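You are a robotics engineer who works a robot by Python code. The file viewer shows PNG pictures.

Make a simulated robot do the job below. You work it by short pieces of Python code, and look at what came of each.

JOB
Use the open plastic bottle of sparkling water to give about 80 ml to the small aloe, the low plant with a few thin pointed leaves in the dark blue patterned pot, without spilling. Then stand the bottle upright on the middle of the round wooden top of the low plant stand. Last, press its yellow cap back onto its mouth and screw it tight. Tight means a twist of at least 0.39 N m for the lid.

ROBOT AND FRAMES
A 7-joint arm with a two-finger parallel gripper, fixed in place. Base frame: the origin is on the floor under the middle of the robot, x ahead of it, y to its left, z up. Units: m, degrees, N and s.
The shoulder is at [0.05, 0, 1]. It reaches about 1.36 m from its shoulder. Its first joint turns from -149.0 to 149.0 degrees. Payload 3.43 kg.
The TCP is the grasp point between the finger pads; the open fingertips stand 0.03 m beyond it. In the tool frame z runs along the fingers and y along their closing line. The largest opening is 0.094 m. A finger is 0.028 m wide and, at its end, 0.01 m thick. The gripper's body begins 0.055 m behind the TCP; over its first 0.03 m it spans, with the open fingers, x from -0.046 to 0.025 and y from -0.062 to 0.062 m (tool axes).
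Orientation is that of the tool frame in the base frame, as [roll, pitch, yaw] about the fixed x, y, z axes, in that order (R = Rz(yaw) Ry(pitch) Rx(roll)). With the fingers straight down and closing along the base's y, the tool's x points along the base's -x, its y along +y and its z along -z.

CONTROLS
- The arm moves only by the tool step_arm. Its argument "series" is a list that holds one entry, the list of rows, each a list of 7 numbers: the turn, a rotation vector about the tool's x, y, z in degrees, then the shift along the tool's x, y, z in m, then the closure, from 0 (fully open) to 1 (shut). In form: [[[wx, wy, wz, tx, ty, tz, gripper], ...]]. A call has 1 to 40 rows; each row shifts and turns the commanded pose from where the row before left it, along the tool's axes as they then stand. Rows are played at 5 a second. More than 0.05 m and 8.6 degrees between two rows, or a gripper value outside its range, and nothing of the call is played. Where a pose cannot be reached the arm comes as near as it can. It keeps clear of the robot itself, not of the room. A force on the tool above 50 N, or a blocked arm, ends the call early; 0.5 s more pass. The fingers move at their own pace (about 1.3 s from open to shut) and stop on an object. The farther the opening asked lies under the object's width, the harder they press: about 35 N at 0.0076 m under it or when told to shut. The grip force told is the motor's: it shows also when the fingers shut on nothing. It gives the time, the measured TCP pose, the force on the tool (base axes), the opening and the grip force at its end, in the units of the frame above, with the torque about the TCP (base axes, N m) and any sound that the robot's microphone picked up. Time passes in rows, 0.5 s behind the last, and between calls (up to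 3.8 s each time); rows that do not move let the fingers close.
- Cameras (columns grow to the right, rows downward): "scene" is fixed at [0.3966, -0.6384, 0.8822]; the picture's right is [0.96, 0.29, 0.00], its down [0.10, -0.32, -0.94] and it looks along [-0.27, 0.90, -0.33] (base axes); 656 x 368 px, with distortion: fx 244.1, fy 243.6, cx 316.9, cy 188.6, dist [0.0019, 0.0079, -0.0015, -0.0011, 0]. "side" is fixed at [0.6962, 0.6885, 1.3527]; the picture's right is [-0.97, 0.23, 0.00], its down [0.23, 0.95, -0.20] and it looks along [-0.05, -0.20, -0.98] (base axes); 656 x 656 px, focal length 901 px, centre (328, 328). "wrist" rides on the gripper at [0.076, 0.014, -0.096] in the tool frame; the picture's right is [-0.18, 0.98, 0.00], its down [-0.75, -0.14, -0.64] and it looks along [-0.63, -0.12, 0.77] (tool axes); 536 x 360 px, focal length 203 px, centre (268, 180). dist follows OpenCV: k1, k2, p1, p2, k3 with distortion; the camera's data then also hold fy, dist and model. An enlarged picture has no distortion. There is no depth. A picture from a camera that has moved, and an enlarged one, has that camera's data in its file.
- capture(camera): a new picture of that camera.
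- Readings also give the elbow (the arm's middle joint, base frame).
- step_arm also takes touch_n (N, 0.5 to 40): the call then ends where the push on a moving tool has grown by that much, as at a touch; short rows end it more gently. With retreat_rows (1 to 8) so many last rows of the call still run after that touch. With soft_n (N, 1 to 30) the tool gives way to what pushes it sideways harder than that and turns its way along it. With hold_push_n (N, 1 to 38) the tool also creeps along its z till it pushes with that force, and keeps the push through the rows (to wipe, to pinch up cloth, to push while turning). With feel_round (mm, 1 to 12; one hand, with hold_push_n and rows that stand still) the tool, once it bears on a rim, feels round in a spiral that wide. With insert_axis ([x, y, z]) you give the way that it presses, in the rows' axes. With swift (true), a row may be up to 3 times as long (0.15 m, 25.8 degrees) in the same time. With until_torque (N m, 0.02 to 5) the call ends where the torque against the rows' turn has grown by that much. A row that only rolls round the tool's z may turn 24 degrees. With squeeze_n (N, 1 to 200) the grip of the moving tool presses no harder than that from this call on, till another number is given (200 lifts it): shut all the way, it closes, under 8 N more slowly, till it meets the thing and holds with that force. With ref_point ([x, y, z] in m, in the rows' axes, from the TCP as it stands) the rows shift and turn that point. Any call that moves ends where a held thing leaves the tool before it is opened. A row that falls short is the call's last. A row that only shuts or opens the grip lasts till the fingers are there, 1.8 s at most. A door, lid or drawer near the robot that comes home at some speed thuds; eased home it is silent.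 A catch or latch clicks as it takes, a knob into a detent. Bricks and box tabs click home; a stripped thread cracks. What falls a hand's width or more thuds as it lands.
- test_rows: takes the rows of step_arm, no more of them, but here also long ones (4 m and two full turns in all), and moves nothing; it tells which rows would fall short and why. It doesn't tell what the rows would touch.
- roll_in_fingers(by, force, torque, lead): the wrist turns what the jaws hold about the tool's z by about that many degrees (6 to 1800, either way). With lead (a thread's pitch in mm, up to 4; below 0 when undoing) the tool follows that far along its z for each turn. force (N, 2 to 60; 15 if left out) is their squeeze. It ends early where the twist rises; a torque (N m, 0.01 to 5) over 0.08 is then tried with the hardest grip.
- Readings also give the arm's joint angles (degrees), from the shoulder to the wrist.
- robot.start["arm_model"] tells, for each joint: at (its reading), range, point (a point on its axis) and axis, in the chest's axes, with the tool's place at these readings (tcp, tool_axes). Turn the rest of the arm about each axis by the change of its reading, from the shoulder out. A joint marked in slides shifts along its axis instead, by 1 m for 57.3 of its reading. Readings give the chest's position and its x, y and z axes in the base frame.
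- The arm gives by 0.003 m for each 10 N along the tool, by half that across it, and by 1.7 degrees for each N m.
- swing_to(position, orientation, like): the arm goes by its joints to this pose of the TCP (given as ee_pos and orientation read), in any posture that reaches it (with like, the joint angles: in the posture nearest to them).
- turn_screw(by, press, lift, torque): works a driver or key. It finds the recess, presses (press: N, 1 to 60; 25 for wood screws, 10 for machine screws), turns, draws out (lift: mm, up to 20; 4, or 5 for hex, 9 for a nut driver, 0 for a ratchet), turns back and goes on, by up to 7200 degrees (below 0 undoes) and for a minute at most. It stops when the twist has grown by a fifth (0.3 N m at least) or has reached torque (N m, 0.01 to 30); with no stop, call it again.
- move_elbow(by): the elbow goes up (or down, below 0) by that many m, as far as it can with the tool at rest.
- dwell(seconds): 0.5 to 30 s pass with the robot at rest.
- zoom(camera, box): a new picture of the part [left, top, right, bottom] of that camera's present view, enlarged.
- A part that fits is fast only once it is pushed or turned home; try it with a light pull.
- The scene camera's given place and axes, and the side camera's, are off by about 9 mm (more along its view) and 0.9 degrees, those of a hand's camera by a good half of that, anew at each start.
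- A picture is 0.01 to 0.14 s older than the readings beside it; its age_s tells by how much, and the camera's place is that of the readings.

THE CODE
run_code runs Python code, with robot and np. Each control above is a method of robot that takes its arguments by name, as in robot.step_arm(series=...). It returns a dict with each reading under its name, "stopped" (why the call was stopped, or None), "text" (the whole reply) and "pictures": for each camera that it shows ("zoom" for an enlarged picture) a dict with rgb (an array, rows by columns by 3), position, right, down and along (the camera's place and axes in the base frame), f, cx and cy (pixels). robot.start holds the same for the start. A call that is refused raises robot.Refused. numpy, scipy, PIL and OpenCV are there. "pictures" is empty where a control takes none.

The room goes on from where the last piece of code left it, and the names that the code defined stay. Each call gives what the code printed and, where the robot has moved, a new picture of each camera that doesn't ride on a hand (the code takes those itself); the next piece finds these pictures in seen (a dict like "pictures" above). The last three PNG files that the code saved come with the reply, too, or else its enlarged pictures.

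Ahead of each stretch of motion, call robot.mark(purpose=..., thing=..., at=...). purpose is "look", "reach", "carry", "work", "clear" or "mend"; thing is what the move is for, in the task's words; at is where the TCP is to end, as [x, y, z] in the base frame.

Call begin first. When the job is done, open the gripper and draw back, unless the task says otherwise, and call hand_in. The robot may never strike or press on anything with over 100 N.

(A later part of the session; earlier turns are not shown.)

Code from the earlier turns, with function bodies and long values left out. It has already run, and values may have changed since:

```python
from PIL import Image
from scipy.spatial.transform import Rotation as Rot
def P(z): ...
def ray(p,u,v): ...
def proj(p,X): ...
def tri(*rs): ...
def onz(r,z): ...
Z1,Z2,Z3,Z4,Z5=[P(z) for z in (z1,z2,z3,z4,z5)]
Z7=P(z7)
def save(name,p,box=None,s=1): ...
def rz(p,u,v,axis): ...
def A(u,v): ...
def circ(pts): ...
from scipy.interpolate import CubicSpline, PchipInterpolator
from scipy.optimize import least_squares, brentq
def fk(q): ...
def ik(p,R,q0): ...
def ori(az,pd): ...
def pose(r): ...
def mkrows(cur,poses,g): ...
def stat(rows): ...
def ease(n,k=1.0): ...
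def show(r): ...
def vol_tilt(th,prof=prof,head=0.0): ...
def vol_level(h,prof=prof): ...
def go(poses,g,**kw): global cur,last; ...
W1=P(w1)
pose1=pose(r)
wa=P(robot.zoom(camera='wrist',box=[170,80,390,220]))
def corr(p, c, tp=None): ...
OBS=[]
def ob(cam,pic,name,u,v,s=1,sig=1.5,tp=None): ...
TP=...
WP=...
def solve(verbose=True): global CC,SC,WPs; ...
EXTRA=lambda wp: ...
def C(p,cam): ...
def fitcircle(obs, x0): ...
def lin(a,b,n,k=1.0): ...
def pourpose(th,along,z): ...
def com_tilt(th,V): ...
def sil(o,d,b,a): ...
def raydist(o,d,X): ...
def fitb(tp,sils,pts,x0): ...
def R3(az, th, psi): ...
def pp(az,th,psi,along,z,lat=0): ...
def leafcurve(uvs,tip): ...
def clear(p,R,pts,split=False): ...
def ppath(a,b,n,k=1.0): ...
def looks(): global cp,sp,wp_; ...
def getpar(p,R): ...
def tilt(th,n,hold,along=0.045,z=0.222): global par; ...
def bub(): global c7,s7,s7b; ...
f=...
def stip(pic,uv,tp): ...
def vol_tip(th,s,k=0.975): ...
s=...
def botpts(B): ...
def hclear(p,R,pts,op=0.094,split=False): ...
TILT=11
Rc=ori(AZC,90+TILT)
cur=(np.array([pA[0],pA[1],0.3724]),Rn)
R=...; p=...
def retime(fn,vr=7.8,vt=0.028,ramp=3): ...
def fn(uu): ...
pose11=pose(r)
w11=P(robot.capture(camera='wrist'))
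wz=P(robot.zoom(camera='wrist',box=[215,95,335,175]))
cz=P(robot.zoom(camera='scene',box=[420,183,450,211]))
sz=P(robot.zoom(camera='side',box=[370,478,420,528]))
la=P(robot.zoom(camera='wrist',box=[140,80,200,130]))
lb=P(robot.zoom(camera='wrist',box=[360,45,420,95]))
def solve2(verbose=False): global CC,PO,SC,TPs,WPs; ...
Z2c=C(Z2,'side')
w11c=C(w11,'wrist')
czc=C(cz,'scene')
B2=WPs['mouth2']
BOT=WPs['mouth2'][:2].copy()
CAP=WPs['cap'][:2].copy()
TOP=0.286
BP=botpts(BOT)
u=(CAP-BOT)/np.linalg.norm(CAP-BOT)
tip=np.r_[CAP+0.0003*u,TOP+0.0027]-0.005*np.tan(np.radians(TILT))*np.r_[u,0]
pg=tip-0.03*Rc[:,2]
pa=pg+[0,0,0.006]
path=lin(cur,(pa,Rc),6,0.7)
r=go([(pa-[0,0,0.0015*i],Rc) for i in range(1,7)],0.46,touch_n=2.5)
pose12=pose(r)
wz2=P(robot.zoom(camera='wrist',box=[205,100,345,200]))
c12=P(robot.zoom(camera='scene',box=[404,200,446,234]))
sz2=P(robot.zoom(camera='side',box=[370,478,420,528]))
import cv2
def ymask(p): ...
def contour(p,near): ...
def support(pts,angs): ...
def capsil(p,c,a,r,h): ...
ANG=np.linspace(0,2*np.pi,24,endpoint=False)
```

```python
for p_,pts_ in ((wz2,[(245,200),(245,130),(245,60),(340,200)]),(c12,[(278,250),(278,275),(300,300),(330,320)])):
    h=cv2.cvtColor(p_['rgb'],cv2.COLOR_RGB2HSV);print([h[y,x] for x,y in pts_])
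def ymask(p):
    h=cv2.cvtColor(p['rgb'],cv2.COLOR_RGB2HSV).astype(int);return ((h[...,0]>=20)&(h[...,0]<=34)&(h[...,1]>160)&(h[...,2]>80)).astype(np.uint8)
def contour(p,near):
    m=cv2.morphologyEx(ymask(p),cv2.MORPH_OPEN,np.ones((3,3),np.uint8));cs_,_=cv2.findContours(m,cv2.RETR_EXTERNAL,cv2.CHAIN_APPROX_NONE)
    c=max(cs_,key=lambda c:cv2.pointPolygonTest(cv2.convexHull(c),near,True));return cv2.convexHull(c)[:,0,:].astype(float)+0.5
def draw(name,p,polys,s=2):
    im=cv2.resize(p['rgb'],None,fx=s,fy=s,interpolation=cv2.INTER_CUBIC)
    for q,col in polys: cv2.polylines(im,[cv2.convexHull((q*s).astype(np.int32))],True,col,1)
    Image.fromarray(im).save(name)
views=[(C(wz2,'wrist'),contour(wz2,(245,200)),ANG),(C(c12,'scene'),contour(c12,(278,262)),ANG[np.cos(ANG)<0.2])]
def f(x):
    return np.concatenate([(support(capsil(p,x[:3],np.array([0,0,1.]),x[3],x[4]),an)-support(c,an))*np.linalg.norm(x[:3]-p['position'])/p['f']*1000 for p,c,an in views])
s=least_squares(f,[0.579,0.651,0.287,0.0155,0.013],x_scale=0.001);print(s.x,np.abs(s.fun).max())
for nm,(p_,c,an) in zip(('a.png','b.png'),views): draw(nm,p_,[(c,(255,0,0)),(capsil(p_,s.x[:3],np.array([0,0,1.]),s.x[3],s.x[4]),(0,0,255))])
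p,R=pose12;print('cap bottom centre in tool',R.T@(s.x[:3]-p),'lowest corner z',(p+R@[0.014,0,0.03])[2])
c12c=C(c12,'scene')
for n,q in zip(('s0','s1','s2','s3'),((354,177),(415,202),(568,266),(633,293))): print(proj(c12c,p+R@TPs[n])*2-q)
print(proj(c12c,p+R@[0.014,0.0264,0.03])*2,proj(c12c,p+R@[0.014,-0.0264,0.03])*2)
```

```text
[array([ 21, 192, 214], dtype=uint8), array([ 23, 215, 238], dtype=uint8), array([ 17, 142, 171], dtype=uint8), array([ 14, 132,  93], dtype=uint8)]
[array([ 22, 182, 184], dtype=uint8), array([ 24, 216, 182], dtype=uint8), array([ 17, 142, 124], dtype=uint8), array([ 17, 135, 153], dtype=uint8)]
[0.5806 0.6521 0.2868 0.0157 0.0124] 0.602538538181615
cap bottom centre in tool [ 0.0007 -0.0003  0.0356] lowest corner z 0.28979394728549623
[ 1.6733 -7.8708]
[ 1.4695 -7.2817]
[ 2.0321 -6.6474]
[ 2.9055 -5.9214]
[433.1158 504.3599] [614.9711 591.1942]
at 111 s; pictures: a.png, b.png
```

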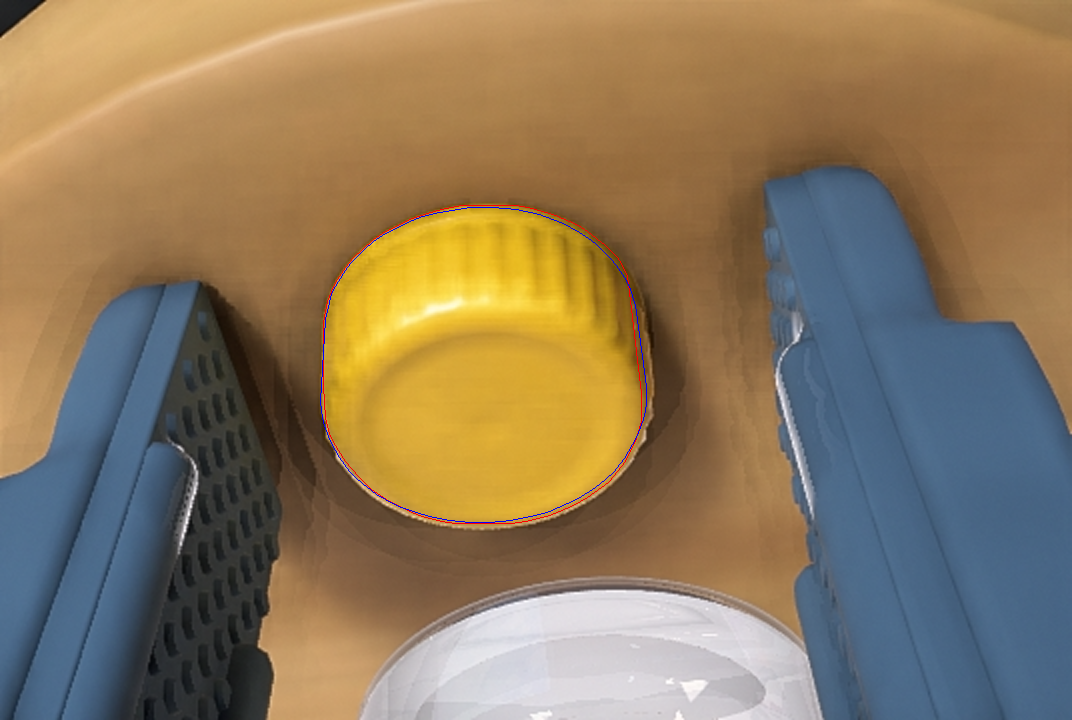

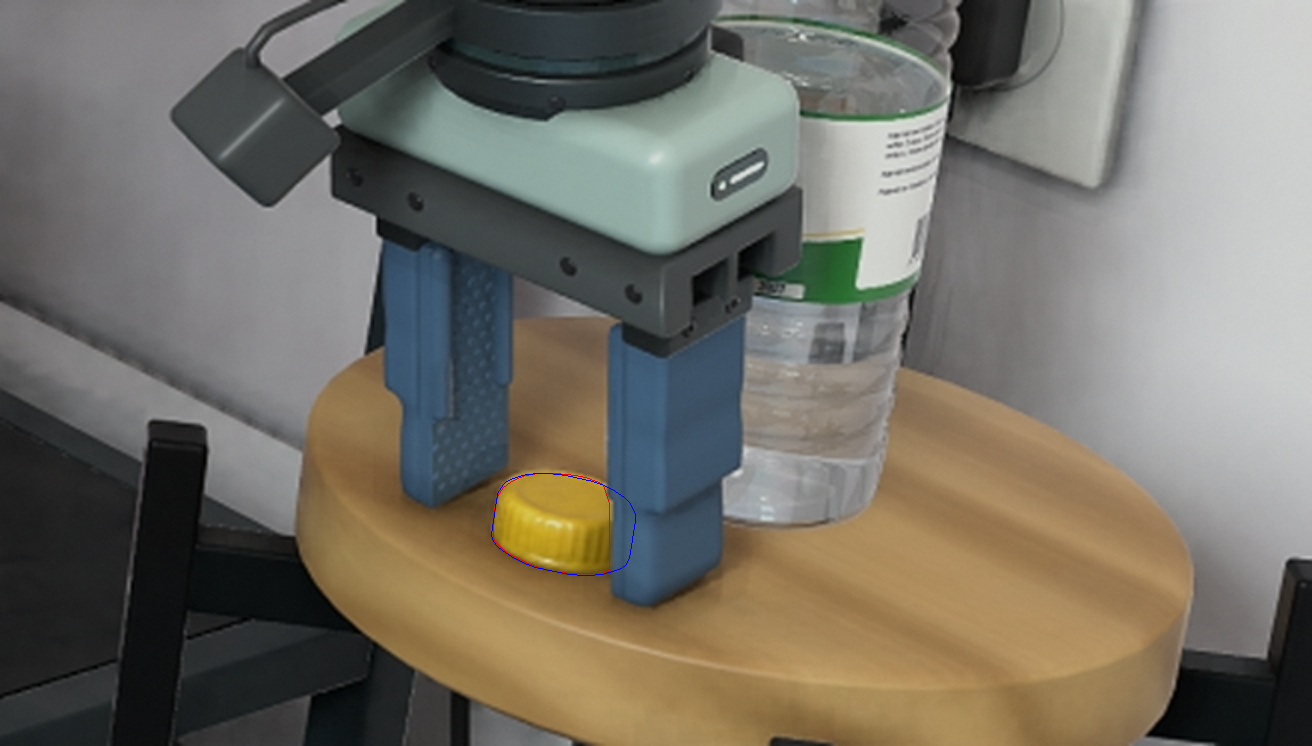

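```python
cur=(np.array([pa[0],pa[1],0.3208]),Rc)
r=go([cur],1,squeeze_n=22)
print('grip',r['opening'])
assert 0.026<r['opening']<0.036
wz3=P(robot.zoom(camera='wrist',box=[205,100,345,200]))
CAPT=np.array([0.001,0,0.0342]);CAX=Rc.T@np.array([0,0,1.0]);MZ=0.5006
c0=cur[0]+Rc@CAPT;U=np.r_[u,0];B3=np.r_[BOT,0]
Wc=np.array([c0,c0+0.004*U+[0,0,0.06],B3+0.066*U+[0,0,0.45],B3+0.04*U+[0,0,0.514],B3+0.014*U+[0,0,0.52],B3+[0,0,MZ+0.010]])
dd=np.r_[0,np.cumsum(np.linalg.norm(np.diff(Wc,axis=0),axis=1))];cs5=PchipInterpolator(dd/dd[-1],Wc)
path,us=retime(lambda x:(cs5(x)-Rc@CAPT,Rc),vt=0.022,ramp=5)
for p,R in path:
    c=p+R@CAPT;l=BP-c;dc=np.hypot(np.maximum(np.linalg.norm(l[:,:2],axis=1)-0.016,0),np.maximum(np.maximum(-l[:,2],l[:,2]-0.013),0)).min()
    print(c,hclear(p,R,BP,0.032),round(dc,3))
    assert hclear(p,R,BP,0.032)>0.004 and dc>0.006
robot.mark(purpose='carry',thing='yellow cap',at=[float(v) for v in path[-1][0]-[0,0,0.016]])
r=go(path,1)
pose13=pose(r)
wz4=P(robot.zoom(camera='wrist',box=[205,85,345,185]));save('a.png',wz4,None,2)
c13=P(robot.zoom(camera='scene',box=[422,170,452,196]));save('b.png',c13,None,2)
save('c.png',wz3,None,2)
```

```text
rows (1, np.float64(0.0), np.float64(0.0))
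{'stopped': None, 'time_s': 112.8, 'ee_pos': [0.5762, 0.648, 0.322], 'orientation': [-179.9, 10.8, -133.3], 'force': [-0.4, -0.1, 0.1], 'ft_torque': [0.01, -0.01, 0.01], 'opening': 0.0306, 'grip_force': 20.3, 'joint angles': [-51.2, 58.8, 12.3, 12.3, -1.3, -47.9, 5.3]}
err vs cmd [0.0008 0.0006 0.0012] [-0.213   0.0655 -0.1179]
grip 0.0306
[0.5791 0.6513 0.2892] 0.005 0.018
[0.5786 0.6508 0.2956] 0.006 0.019
[0.5779 0.6501 0.3062] 0.007 0.02
[0.5771 0.6492 0.3211] 0.008 0.021
[0.5765 0.6486 0.3404] 0.014 0.022
[0.5766 0.6486 0.3618] 0.021 0.022
[0.5769 0.6491 0.3832] 0.023 0.022
[0.5776 0.6498 0.4046] 0.022 0.021
[0.5786 0.6508 0.4259] 0.024 0.02
[0.5798 0.6521 0.4472] 0.029 0.025
[0.5822 0.6546 0.4684] 0.033 0.029
[0.5864 0.6591 0.4888] 0.028 0.025
[0.5932 0.6663 0.5077] 0.026 0.02
[0.6043 0.678  0.5174] 0.027 0.019
[0.6144 0.6887 0.5199] 0.027 0.021
[0.6211 0.6959 0.5166] 0.021 0.018
[0.6243 0.6993 0.5122] 0.016 0.014
[0.6253 0.7003 0.5106] 0.015 0.012
rows (18, np.float64(0.0), np.float64(0.02140241844492903))
{'stopped': None, 'time_s': 116.8, 'ee_pos': [0.623, 0.6976, 0.5434], 'orientation': [-179.9, 10.9, -133.3], 'force': [-0.1, 0.0, 0.0], 'ft_torque': [0.0, 0.02, 0.01], 'opening': 0.0306, 'grip_force': 20.1, 'joint angles': [-50.8, 73.3, 11.5, 11.5, -1.0, -62.4, 4.5]}
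err vs cmd [ 0.0015  0.0013 -0.001 ] [-0.1401 -0.003  -0.118 ]
at 117 s; pictures: scene, side, a.png, b.png, c.png
```

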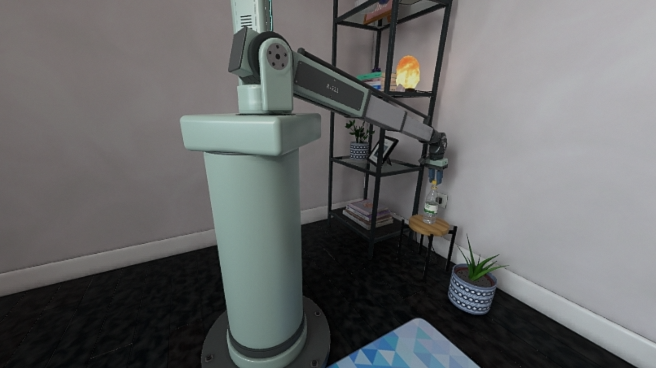

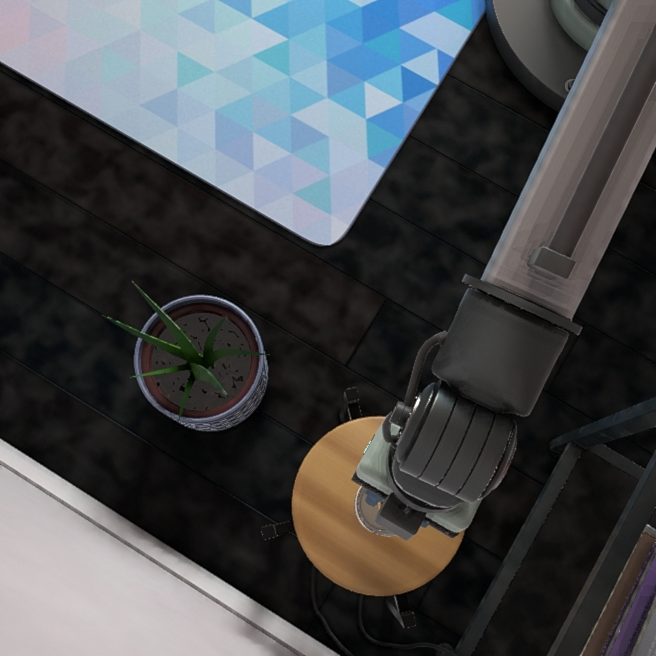

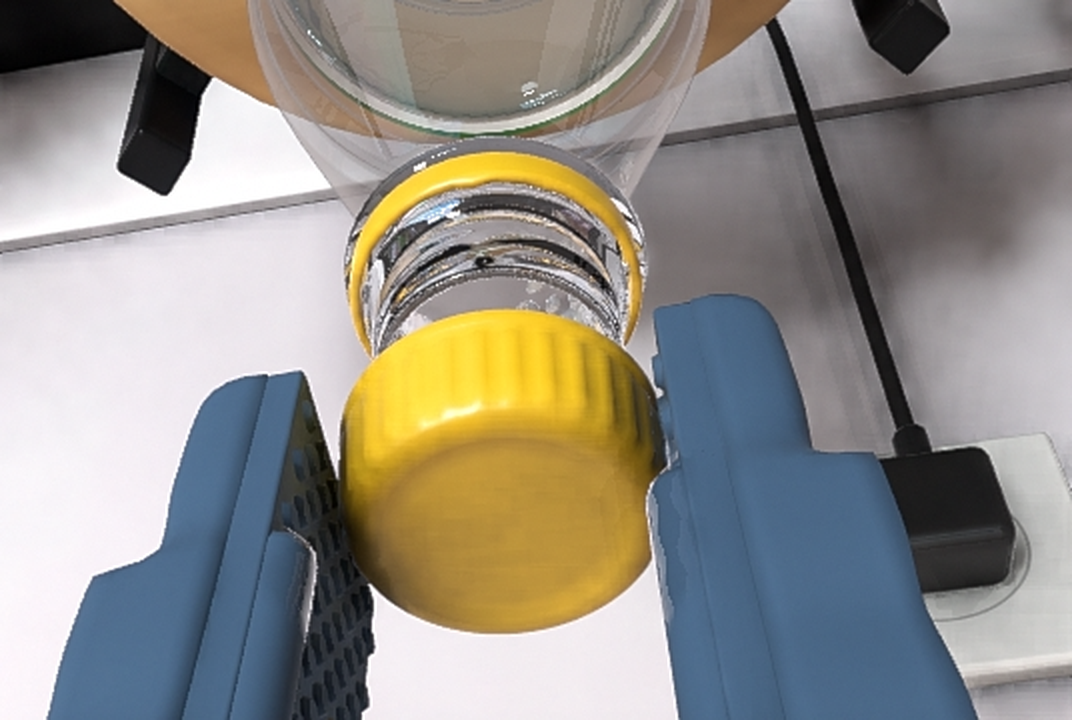

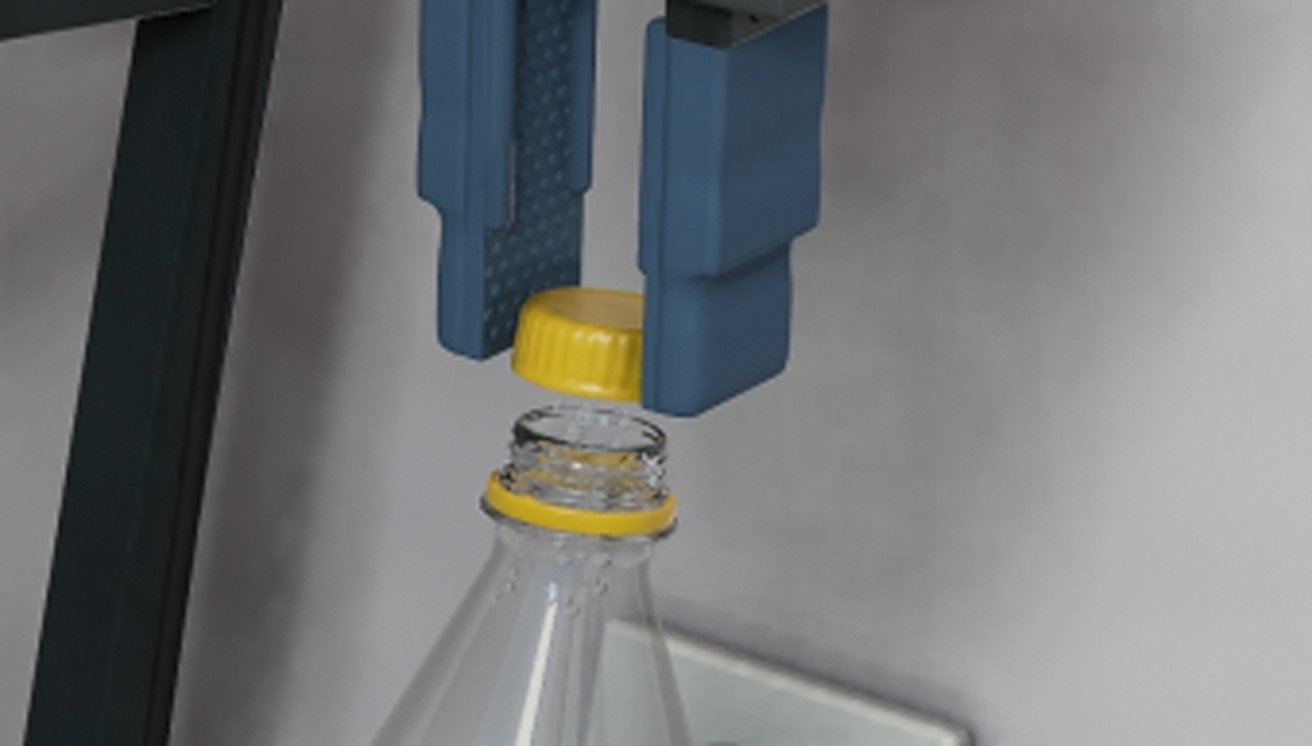

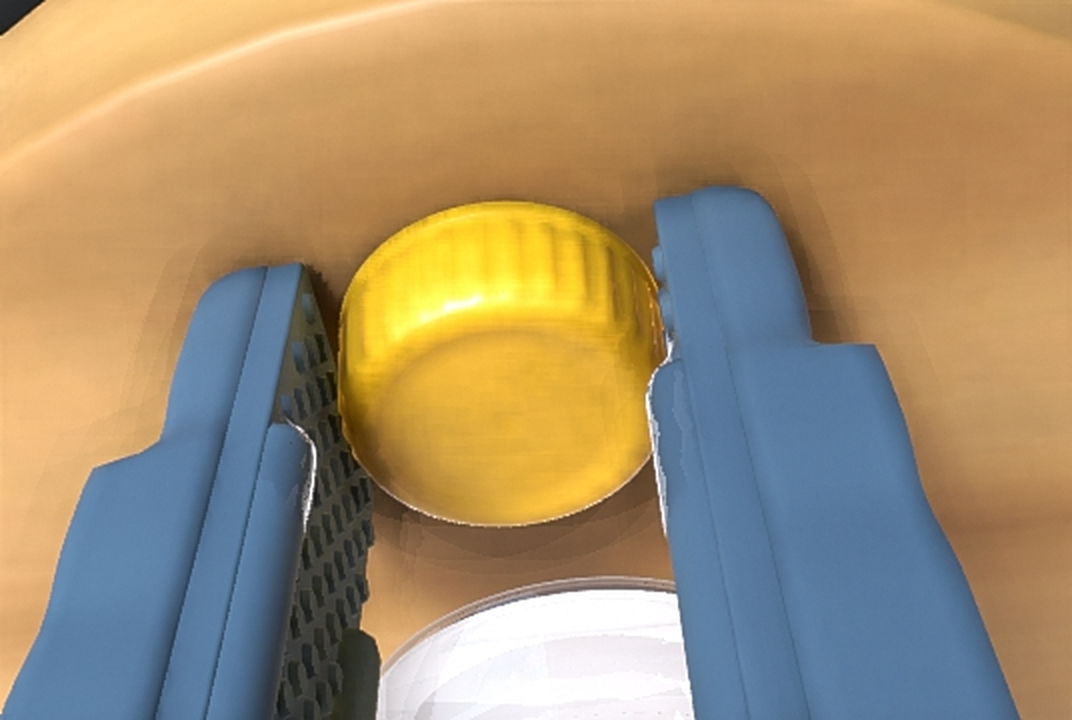

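```python
wz4c,c13c=C(wz4,'wrist'),C(c13,'scene')
def ptsil(p,poly,uvs):
    hull=cv2.convexHull(poly.astype(np.float32));return np.array([cv2.pointPolygonTest(hull,(float(a),float(b)),True) for a,b in uvs])
def sdist(poly,uvs):
    an=np.linspace(0,2*np.pi,180,endpoint=False);N=np.c_[np.cos(an),np.sin(an)]
    return (np.array(uvs)@N.T-support(poly,an)).max(1)
def ringsil(p,c,r,h):
    t=np.linspace(0,2*np.pi,180);ring=np.c_[np.cos(t),np.sin(t),0*t]*r;X=np.vstack([c+ring,c+ring+[0,0,h]]);d=X-p['position']
    return np.c_[p['cx']+p['f']*(d@p['right'])/(d@p['along']),p['cy']+p['f']*(d@p['down'])/(d@p['along'])]
def fit(model,views,x0):
    def f(x): return np.concatenate([sdist(model(p,x),np.array(uv)/2)*np.linalg.norm(x[:3]-p['position'])/p['f']*1000 for p,uv in views])
    s=least_squares(f,x0,x_scale=0.001);return s.x,s.fun.round(2)
UP=np.array([0,0,1.])
cm=lambda p,x:capsil(p,x[:3],UP,x[3],x[4])
xc,e=fit(cm,[(wz4c,[(341,435),(340,480),(375,357),(440,320),(505,309),(570,320),(630,358),(657,405),(500,633),(380,591),(620,590),(440,624),(560,624)]),(c13c,[(512,360),(519,315),(545,388),(612,400),(590,287),(545,292),(638,292)])],[0.625,0.70,0.51,0.016,0.013]);print('cap',xc,e)
fm=lambda p,x:ringsil(p,x[:3],x[3],0.001)
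xf,e=fit(fm,[(wz4c,[(345,270),(364,207),(420,155),(490,137),(560,150),(620,195),(648,265)]),(c13c,[(481,505),(677,525),(610,541),(520,528),(560,538)])],[0.625,0.70,0.483,0.017]);print('flange',xf,e)
ym=lambda p,x:ringsil(p,x[:3],x[3],0.003)
xy,e=fit(ym,[(wz4c,[(349,285),(368,222),(420,172),(490,152),(560,165),(615,208),(642,275)]),(c13c,[(486,495),(676,512),(610,536),(520,521),(560,532)])],[0.625,0.70,0.485,0.016]);print('ring',xy,e)
mm=lambda p,x:ringsil(p,x[:3],x[3],0.0)
print('mouth z',onz(ray(c13c,590/2,428/2),0.5006),rz(c13c,590/2,428/2,xf))
print('offset cap-neck',xc[:2]-xf[:2],xc[:2]-xy[:2])
draw('a.png',wz4,[(cm(wz4c,xc),(255,0,0)),(fm(wz4c,xf),(0,0,255)),(ym(wz4c,xy),(0,255,0))]);draw('b.png',c13,[(cm(c13c,xc),(255,0,0)),(fm(c13c,xf),(0,0,255))])
print('cap in tool',pose13[1].T@(xc[:3]-pose13[0]))
```

```text
cap [0.6263 0.7028 0.5102 0.0156 0.0129] [ 0.07 -0.1   0.25  0.16  0.28  0.34  0.43  0.59  0.08 -0.23 -0.11 -0.06
  0.11 -0.64 -0.61 -0.34 -0.42  0.16 -0.31  0.24]
flange [0.6255 0.7027 0.4844 0.0168] [-0.36 -0.14  0.3   0.36  0.15 -0.07  0.13 -0.79  0.16 -0.07  0.04  0.27]
ring [0.6259 0.703  0.4849 0.016 ] [-0.05 -0.17  0.16  0.36  0.25  0.04  0.29 -0.68  0.04 -0.16 -0.24  0.04]
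mouth z [0.6257 0.7021 0.5006] (-0.0003, 0.5004)
offset cap-neck [0.0008 0.    ] [ 0.0004 -0.0002]
cap in tool [0.0004 0.0012 0.0337]
at 117 s; pictures: a.png, b.png
```

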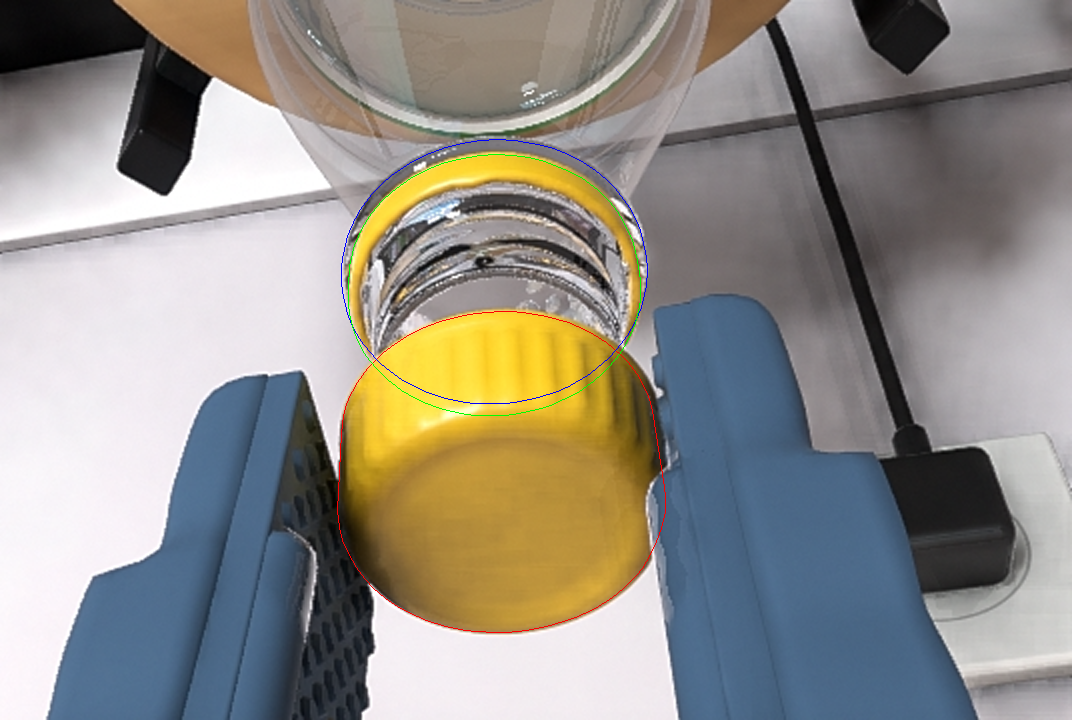

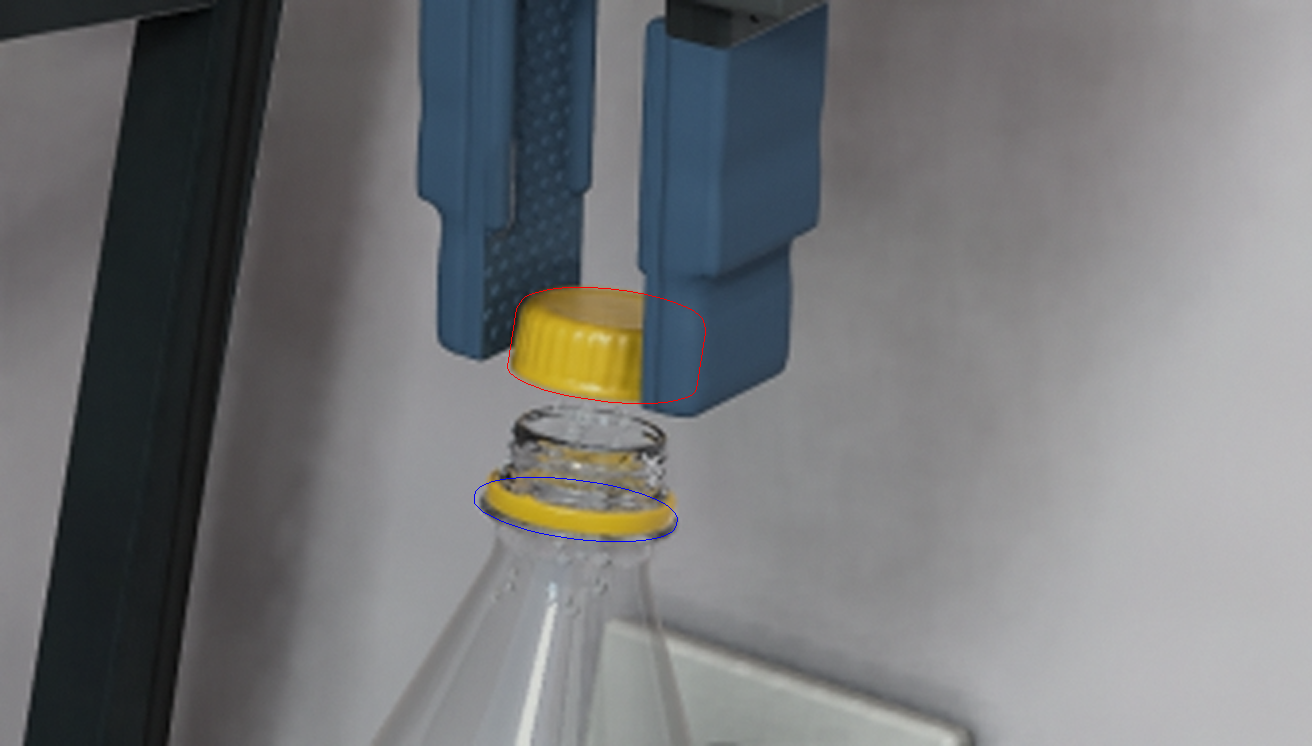

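```python
p0=cur[0]+[-0.0005,0.0001,0]
robot.mark(purpose='work',thing='press the yellow cap onto the mouth of the bottle',at=[float(v) for v in p0-[0,0,0.017]])
dz=[0.003,0.006,0.008,0.010,0.0115,0.013,0.0145,0.016,0.0175,0.019,0.0205,0.022]
r=go([(p0-[0,0,z],Rc) for z in dz],1,touch_n=5);print(r['text'])
pose14=pose(r)
def capviews():
    global wz5,c14
    wz5=P(robot.zoom(camera='wrist',box=[205,85,345,185]));save('a.png',wz5,None,2)
    c14=P(robot.zoom(camera='scene',box=[422,170,452,196]));save('b.png',c14,None,2)
capviews()
```

```text
rows (12, np.float64(0.0), np.float64(0.003043024810940581))
{'stopped': "stopped in row 8: the force on the tool changed by as much as was asked; the commanded pose now lies on the row's line, as far along as the tool got", 'time_s': 118.9, 'ee_pos': [0.6221, 0.6971, 0.5335], 'orientation': [-179.9, 10.8, -133.3], 'force': [-0.1, 0.0, -0.4], 'ft_torque': [0.02, 0.01, 0.02], 'opening': 0.0306, 'grip_force': 19.7, 'joint angles': [-50.9, 72.6, 11.6, 11.6, -1.0, -61.7, 4.6]}
err vs cmd [0.0011 0.0007 0.0111] [-0.213   0.0655 -0.1179]
time_s: 118.9
ee_pos: [0.6221, 0.6971, 0.5335]
orientation: [-179.9, 10.8, -133.3]
force: [-0.1, 0.0, -0.4]
ft_torque: [0.02, 0.01, 0.02]
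opening: 0.0306
grip_force: 19.7
joint angles: [-50.9, 72.6, 11.6, 11.6, -1.0, -61.7, 4.6]
elbow: [0.5342, 0.5976, 0.7608]
joints allow a turn about the tool's z of: [160.0, -170.0]
chest position: [0.0003, 0.0004, 0.9989]
chest axes: [[1.0, 0.0, 0.0], [0.0, 1.0, 0.0], [0.0, 0.0, 1.0]]
stopped in row 8: the force on the tool changed by as much as was asked; the commanded pose now lies on the row's line, as far along as the tool got
at 119 s; pictures: scene, side, a.png, b.png
```

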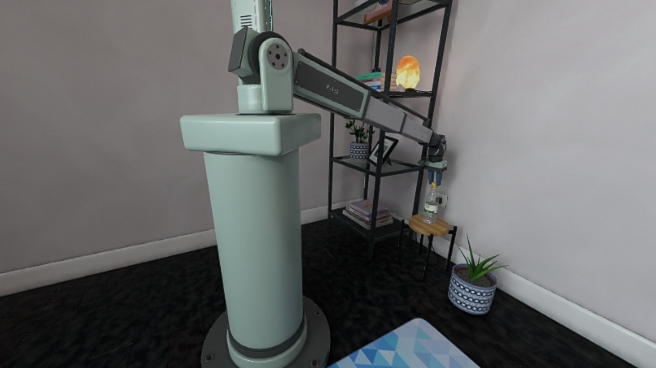

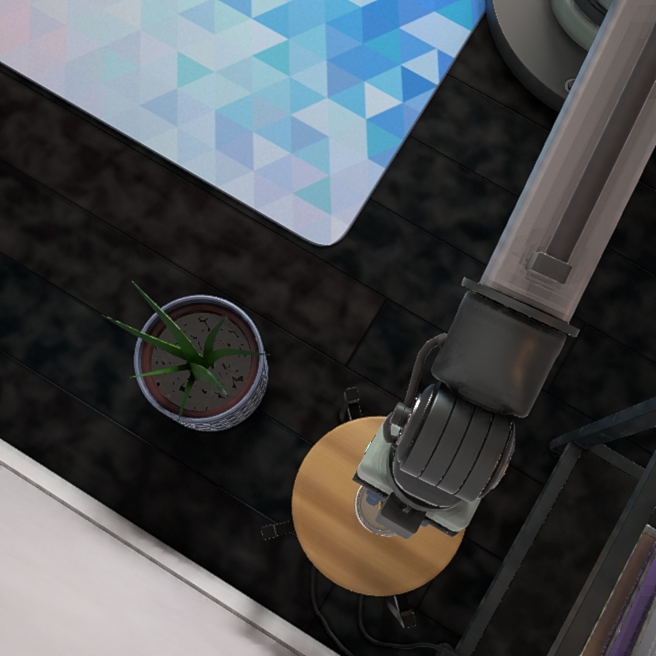

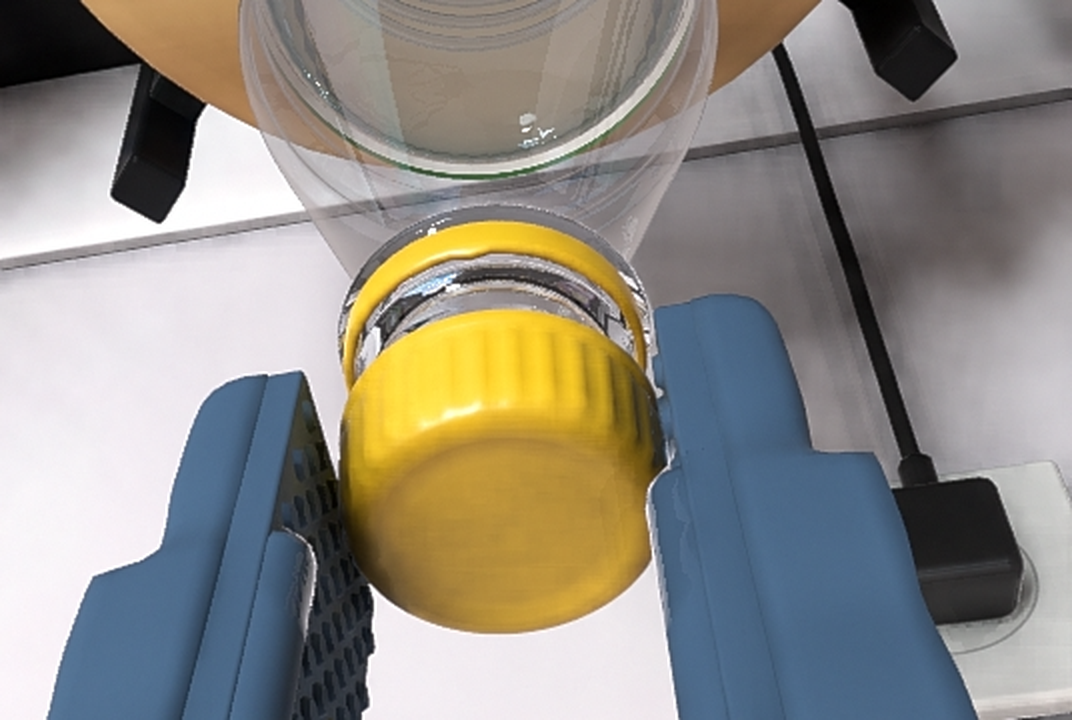

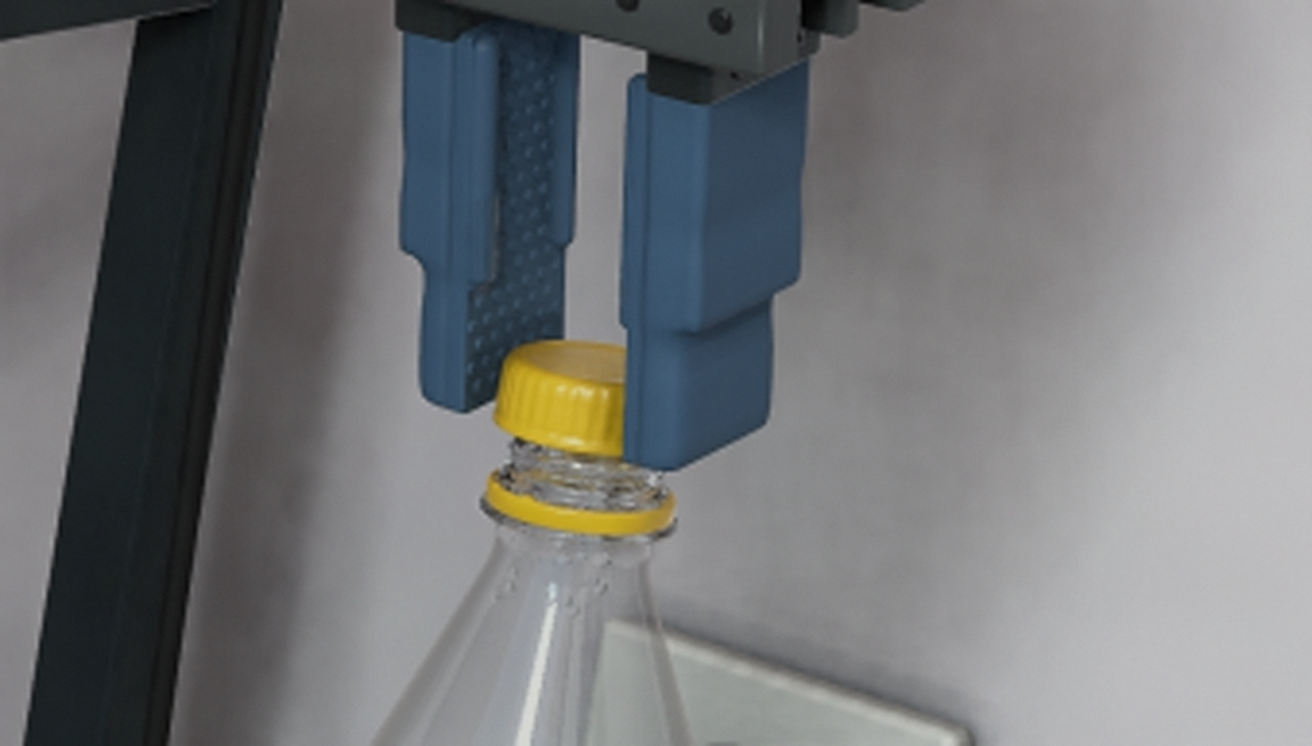

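```python
wz5c,c14c=C(wz5,'wrist'),C(c14,'scene')
capw=[(341,435),(340,480),(375,357),(440,320),(505,309),(570,320),(630,358),(657,405),(500,633),(380,591),(620,590),(440,624),(560,624)]
xc2,e=fit(cm,[(wz5c,capw),(c14c,[(496,415),(502,368),(530,443),(597,457),(574,340),(528,345),(622,345)])],xc);print('cap',xc2,e)
xf2,e=fit(fm,[(wz5c,[(338,335),(358,275),(420,222),(493,204),(565,217),(625,262),(652,320)]),(c14c,[(481,505),(677,525),(610,541),(520,528),(560,538)])],xf);print('flange',xf2,e)
xy2,e=fit(ym,[(wz5c,[(343,360),(362,292),(420,240),(493,220),(565,233),(620,277),(646,345)]),(c14c,[(486,495),(676,512),(610,536),(520,521),(560,532)])],xy);print('ring',xy2,e)
print('offset',xc2[:3]-xf2[:3],xc2[:3]-xy2[:3])
wz6=P(robot.zoom(camera='wrist',box=[240,105,305,160]));save('a.png',wz6,None,2.2)
c15=P(robot.zoom(camera='scene',box=[429,178,443,192]));save('b.png',c15,None,2)
```

```text
cap [0.624  0.7005 0.5    0.0153 0.0135] [ 0.17 -0.02  0.31  0.25  0.43  0.59  0.8   1.03 -0.05 -0.35 -0.04 -0.21
  0.05 -1.26 -0.96 -0.85 -0.36  0.23 -0.35  0.48]
flange [0.6245 0.701  0.4852 0.0173] [-0.7  -0.25  0.33  0.62  0.49 -0.02 -0.22 -1.38  0.4   0.13  0.    0.37]
ring [0.6252 0.7013 0.4853 0.0162] [-0.38 -0.22  0.3   0.78  0.82  0.37  0.25 -1.53  0.29 -0.33 -0.57 -0.2 ]
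offset [-0.0005 -0.0006  0.0148] [-0.0012 -0.0008  0.0147]
at 119 s; pictures: a.png, b.png
```

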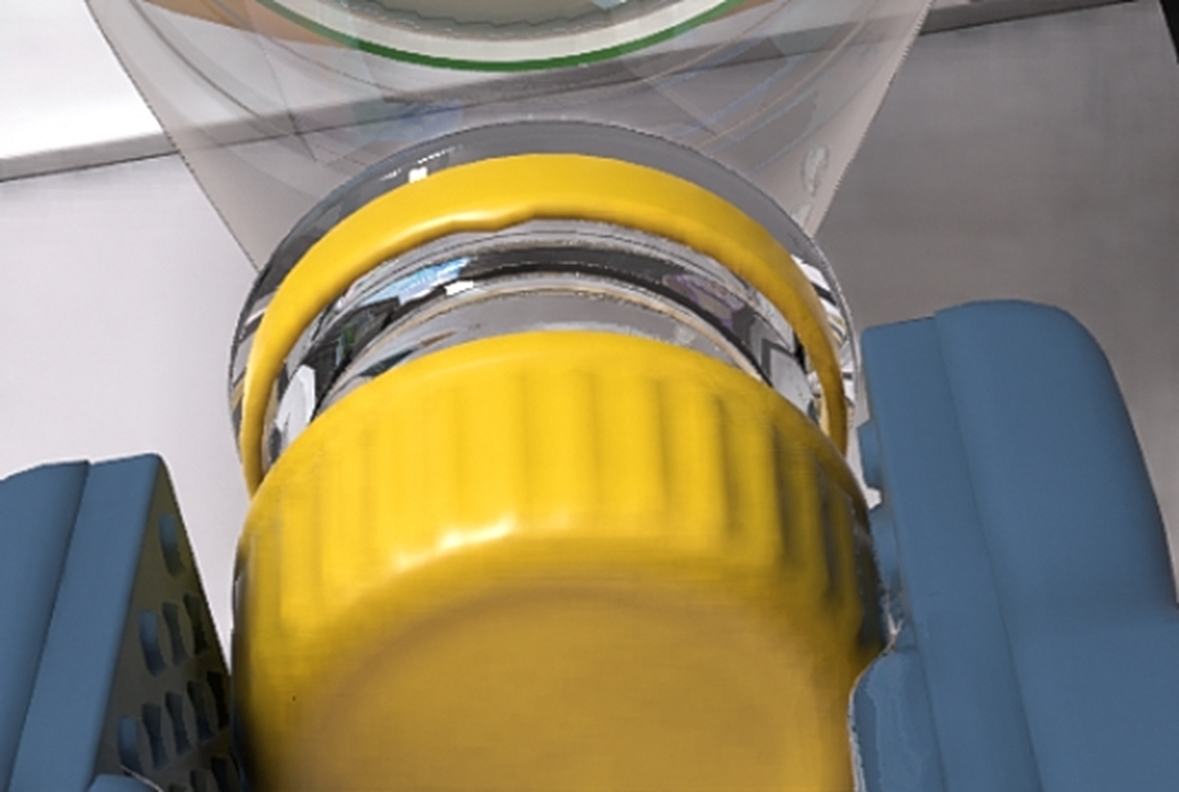

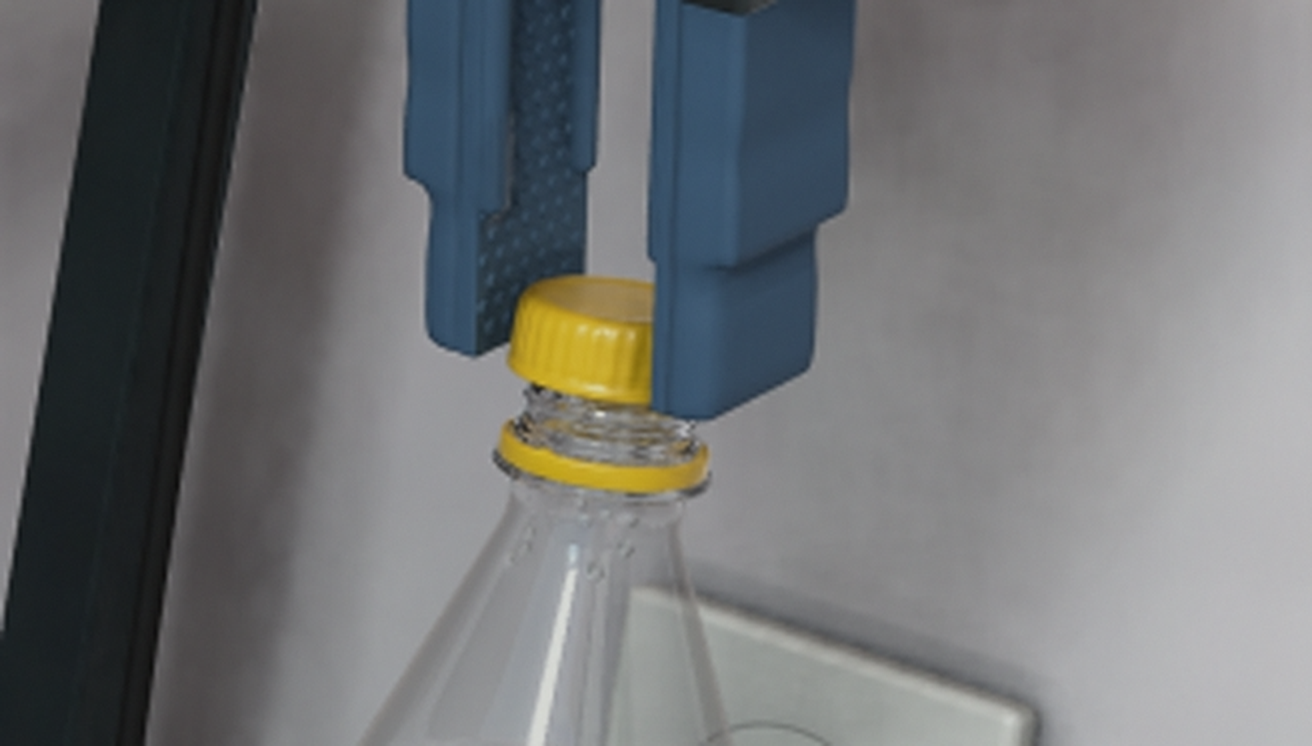

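```python
cur=(np.array([p0[0],p0[1],p0[2]-0.0103]),Rc)
p1=cur[0]+[0.0008,0.0007,0.0004]
r=go([(p1,Rc),(p1,Rc)]+[(p1-[0,0,0.001*i],Rc) for i in range(1,11)],1,touch_n=5)
pose15=pose(r)
capviews()
```

```text
rows (12, np.float64(0.0), np.float64(0.0011357816691600763))
{'stopped': "stopped in row 12: the force on the tool changed by as much as was asked; the commanded pose now lies on the row's line, as far along as the tool got", 'time_s': 121.9, 'ee_pos': [0.621, 0.6983, 0.528], 'orientation': [-179.9, 10.9, -133.3], 'force': [-0.9, -0.2, 0.6], 'ft_torque': [0.02, -0.01, 0.01], 'opening': 0.0306, 'grip_force': 20.6, 'joint angles': [-50.9, 72.3, 11.7, 11.7, -1.0, -61.4, 4.6]}
err vs cmd [-0.0008  0.0012  0.0035] [-0.1401 -0.003  -0.118 ]
at 122 s; pictures: scene, side, a.png, b.png
```

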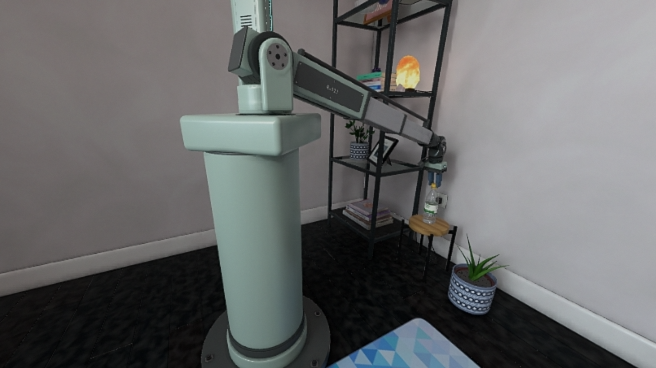

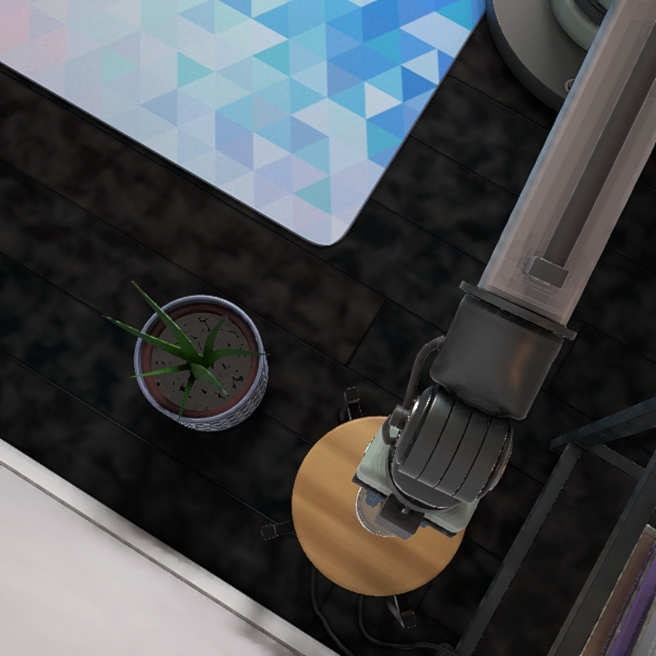

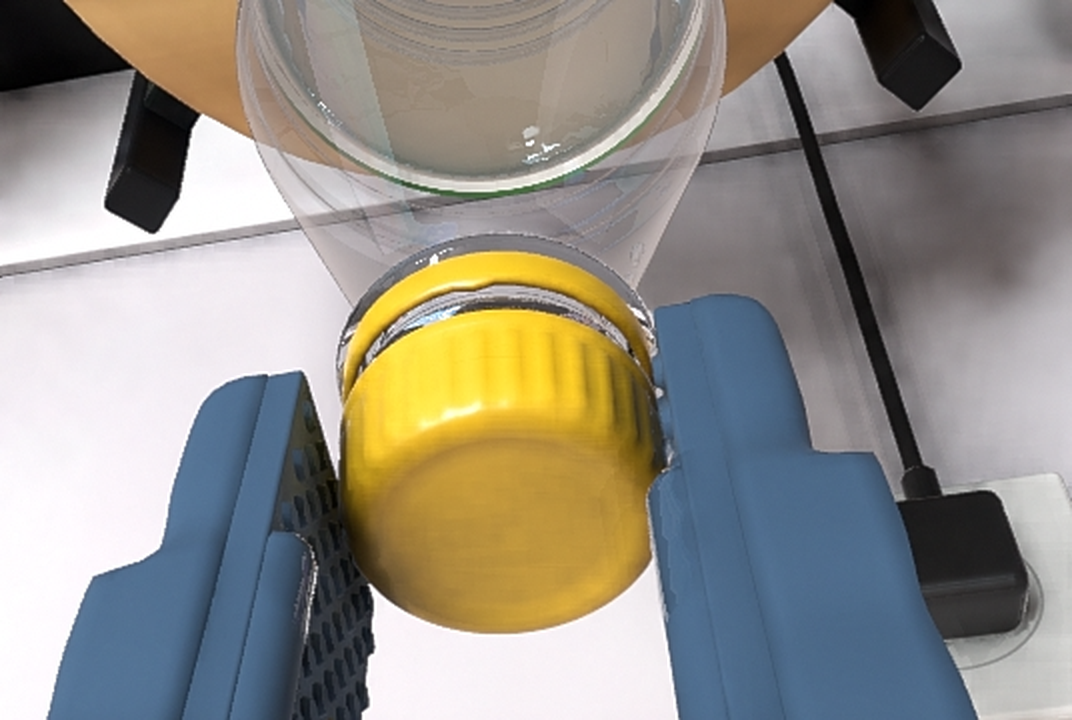

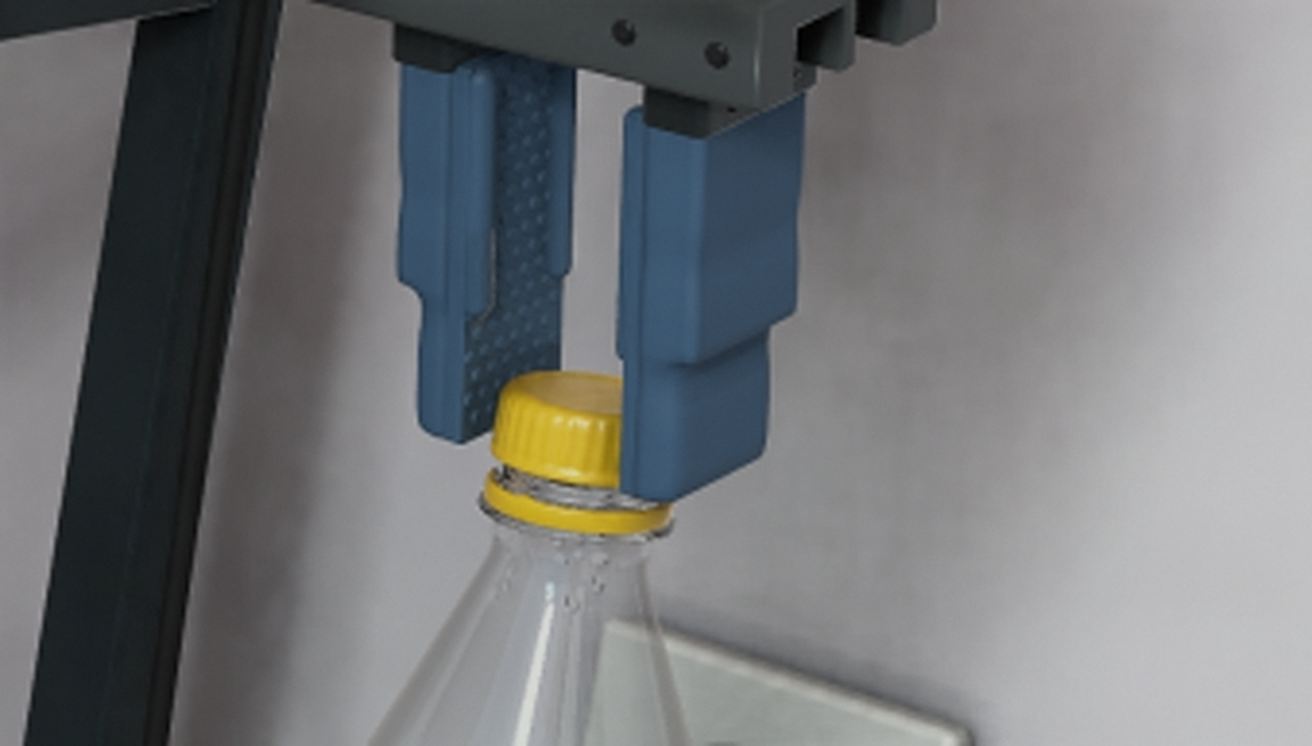

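```python
zz=robot.zoom(camera='wrist',box=[205,85,345,185]);pz=P(zz);pT,RT=pose(zz)
MT=RT.T@(pz['position']-pT);MR=RT.T@np.c_[pz['right'],pz['down'],pz['along']];print(zz['ee_pos'],MT,MR)
def toolof(pic):
    R=np.c_[pic['right'],pic['down'],pic['along']]@MR.T;R=Rot.from_matrix(R).as_matrix();return pic['position']-R@MT,R
for n,pic,tp in (('wa',wa,pose1),('W1',W1,pose1),('wz',wz,pose11),('w11',w11,pose11),('wz2',wz2,pose12),('wz4',wz4,pose13),('wz5',wz5,pose15)): print(n,toolof(pic)[0]-tp[0])
def intool(pic):
    q=dict(pic);q['position']=MT.copy();q['right'],q['down'],q['along']=MR.T;return q
# calibrate the hand camera on the hand's own parts only
F=[(wa,(136,335),[.014,-1,.047]),(wa,(205,485),[-.014,-1,.047]),(wa,(836,210),[.014,1,.047]),(wa,(833,385),[-.014,1,.047]),
   (wz,(120,396),[.014,-1,.0254]),(wz,(220,680),[-.014,-1,.0254]),(wz,(820,272),[.014,1,.0254]),(wz2,(200,281),[.014,-1,.0254]),(wz2,(281,510),[-.014,-1,.0254]),(wz2,(765,183),[.014,1,.0254]),
   (wz4,(302,371),[.014,-1,.0153]),(wz4,(374,590),[-.014,-1,.0153]),(wz4,(654,309),[.014,1,.0153])]
SCR=[((827,487),[.0249,.0396,-.0651]),((676,501),[.0249,.0217,-.0651]),((359,531),[.0249,-.0217,-.0651]),((246,542),[.0249,-.0396,-.0651])]
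def f(x):
    r=[]
    for pic,uv,(a,sg,h) in F:
        r+=list((proj(corr(intool(pic),x[:6]),[a+np.sign(a)*x[6],sg*(h+x[7]),0.03])-np.array(uv)/2)/pic['f']*0.14/0.0003)
    for uv,X in SCR: r+=list((proj(corr(intool(W1),x[:6]),np.array(X)+[x[8],0,x[9]])-np.array(uv)/2)/203*0.06/0.0002)
    return np.r_[r,(x[:3]-CC['wrist'][:3])/np.radians(0.3),(x[3:6]-CC['wrist'][3:])/0.003,x[6:8]/0.001,x[8:]/0.0007]
s=least_squares(f,np.r_[CC['wrist'],0,0,0,0],x_scale=0.001);CW=s.x[:6];print(np.degrees(s.x[:3]),s.x[3:],np.abs(s.fun).max())
def capfit_tool(pic,uvs,ax,x0,r=None):
    pc=corr(intool(pic),CW)
    def f(x): return np.r_[sdist(capsil(pc,x[:3],ax,x[3],x[4]),np.array(uvs)/2)*0.14/pc['f']*1000,(x[3]-0.0159)*3000,(x[4]-0.013)*1000,(x[2]-x0[2])*700]
    s=least_squares(f,np.r_[x0,0.0159,0.013],x_scale=0.001);return s.x,s.fun.round(2)
print(capfit_tool(wz5,capw,CAX,[0.0005,0,0.0338]))
```

```text
Traceback (most recent call last):
  File "code45", line 1, in <module>
    zz=robot.zoom(camera='wrist',box=[205,85,345,185]);pz=P(zz);pT,RT=pose(zz)
                                                                      ~~~~^^^^
  File "code6", line 22, in pose
    def pose(r): return np.array(r['ee_pos']),Rot.from_euler('xyz',r['orientation'],degrees=True).as_matrix()
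                                 ~^^^^^^^^^^
KeyError: 'ee_pos'
at 122 s; pictures: 146_zoom.png
```

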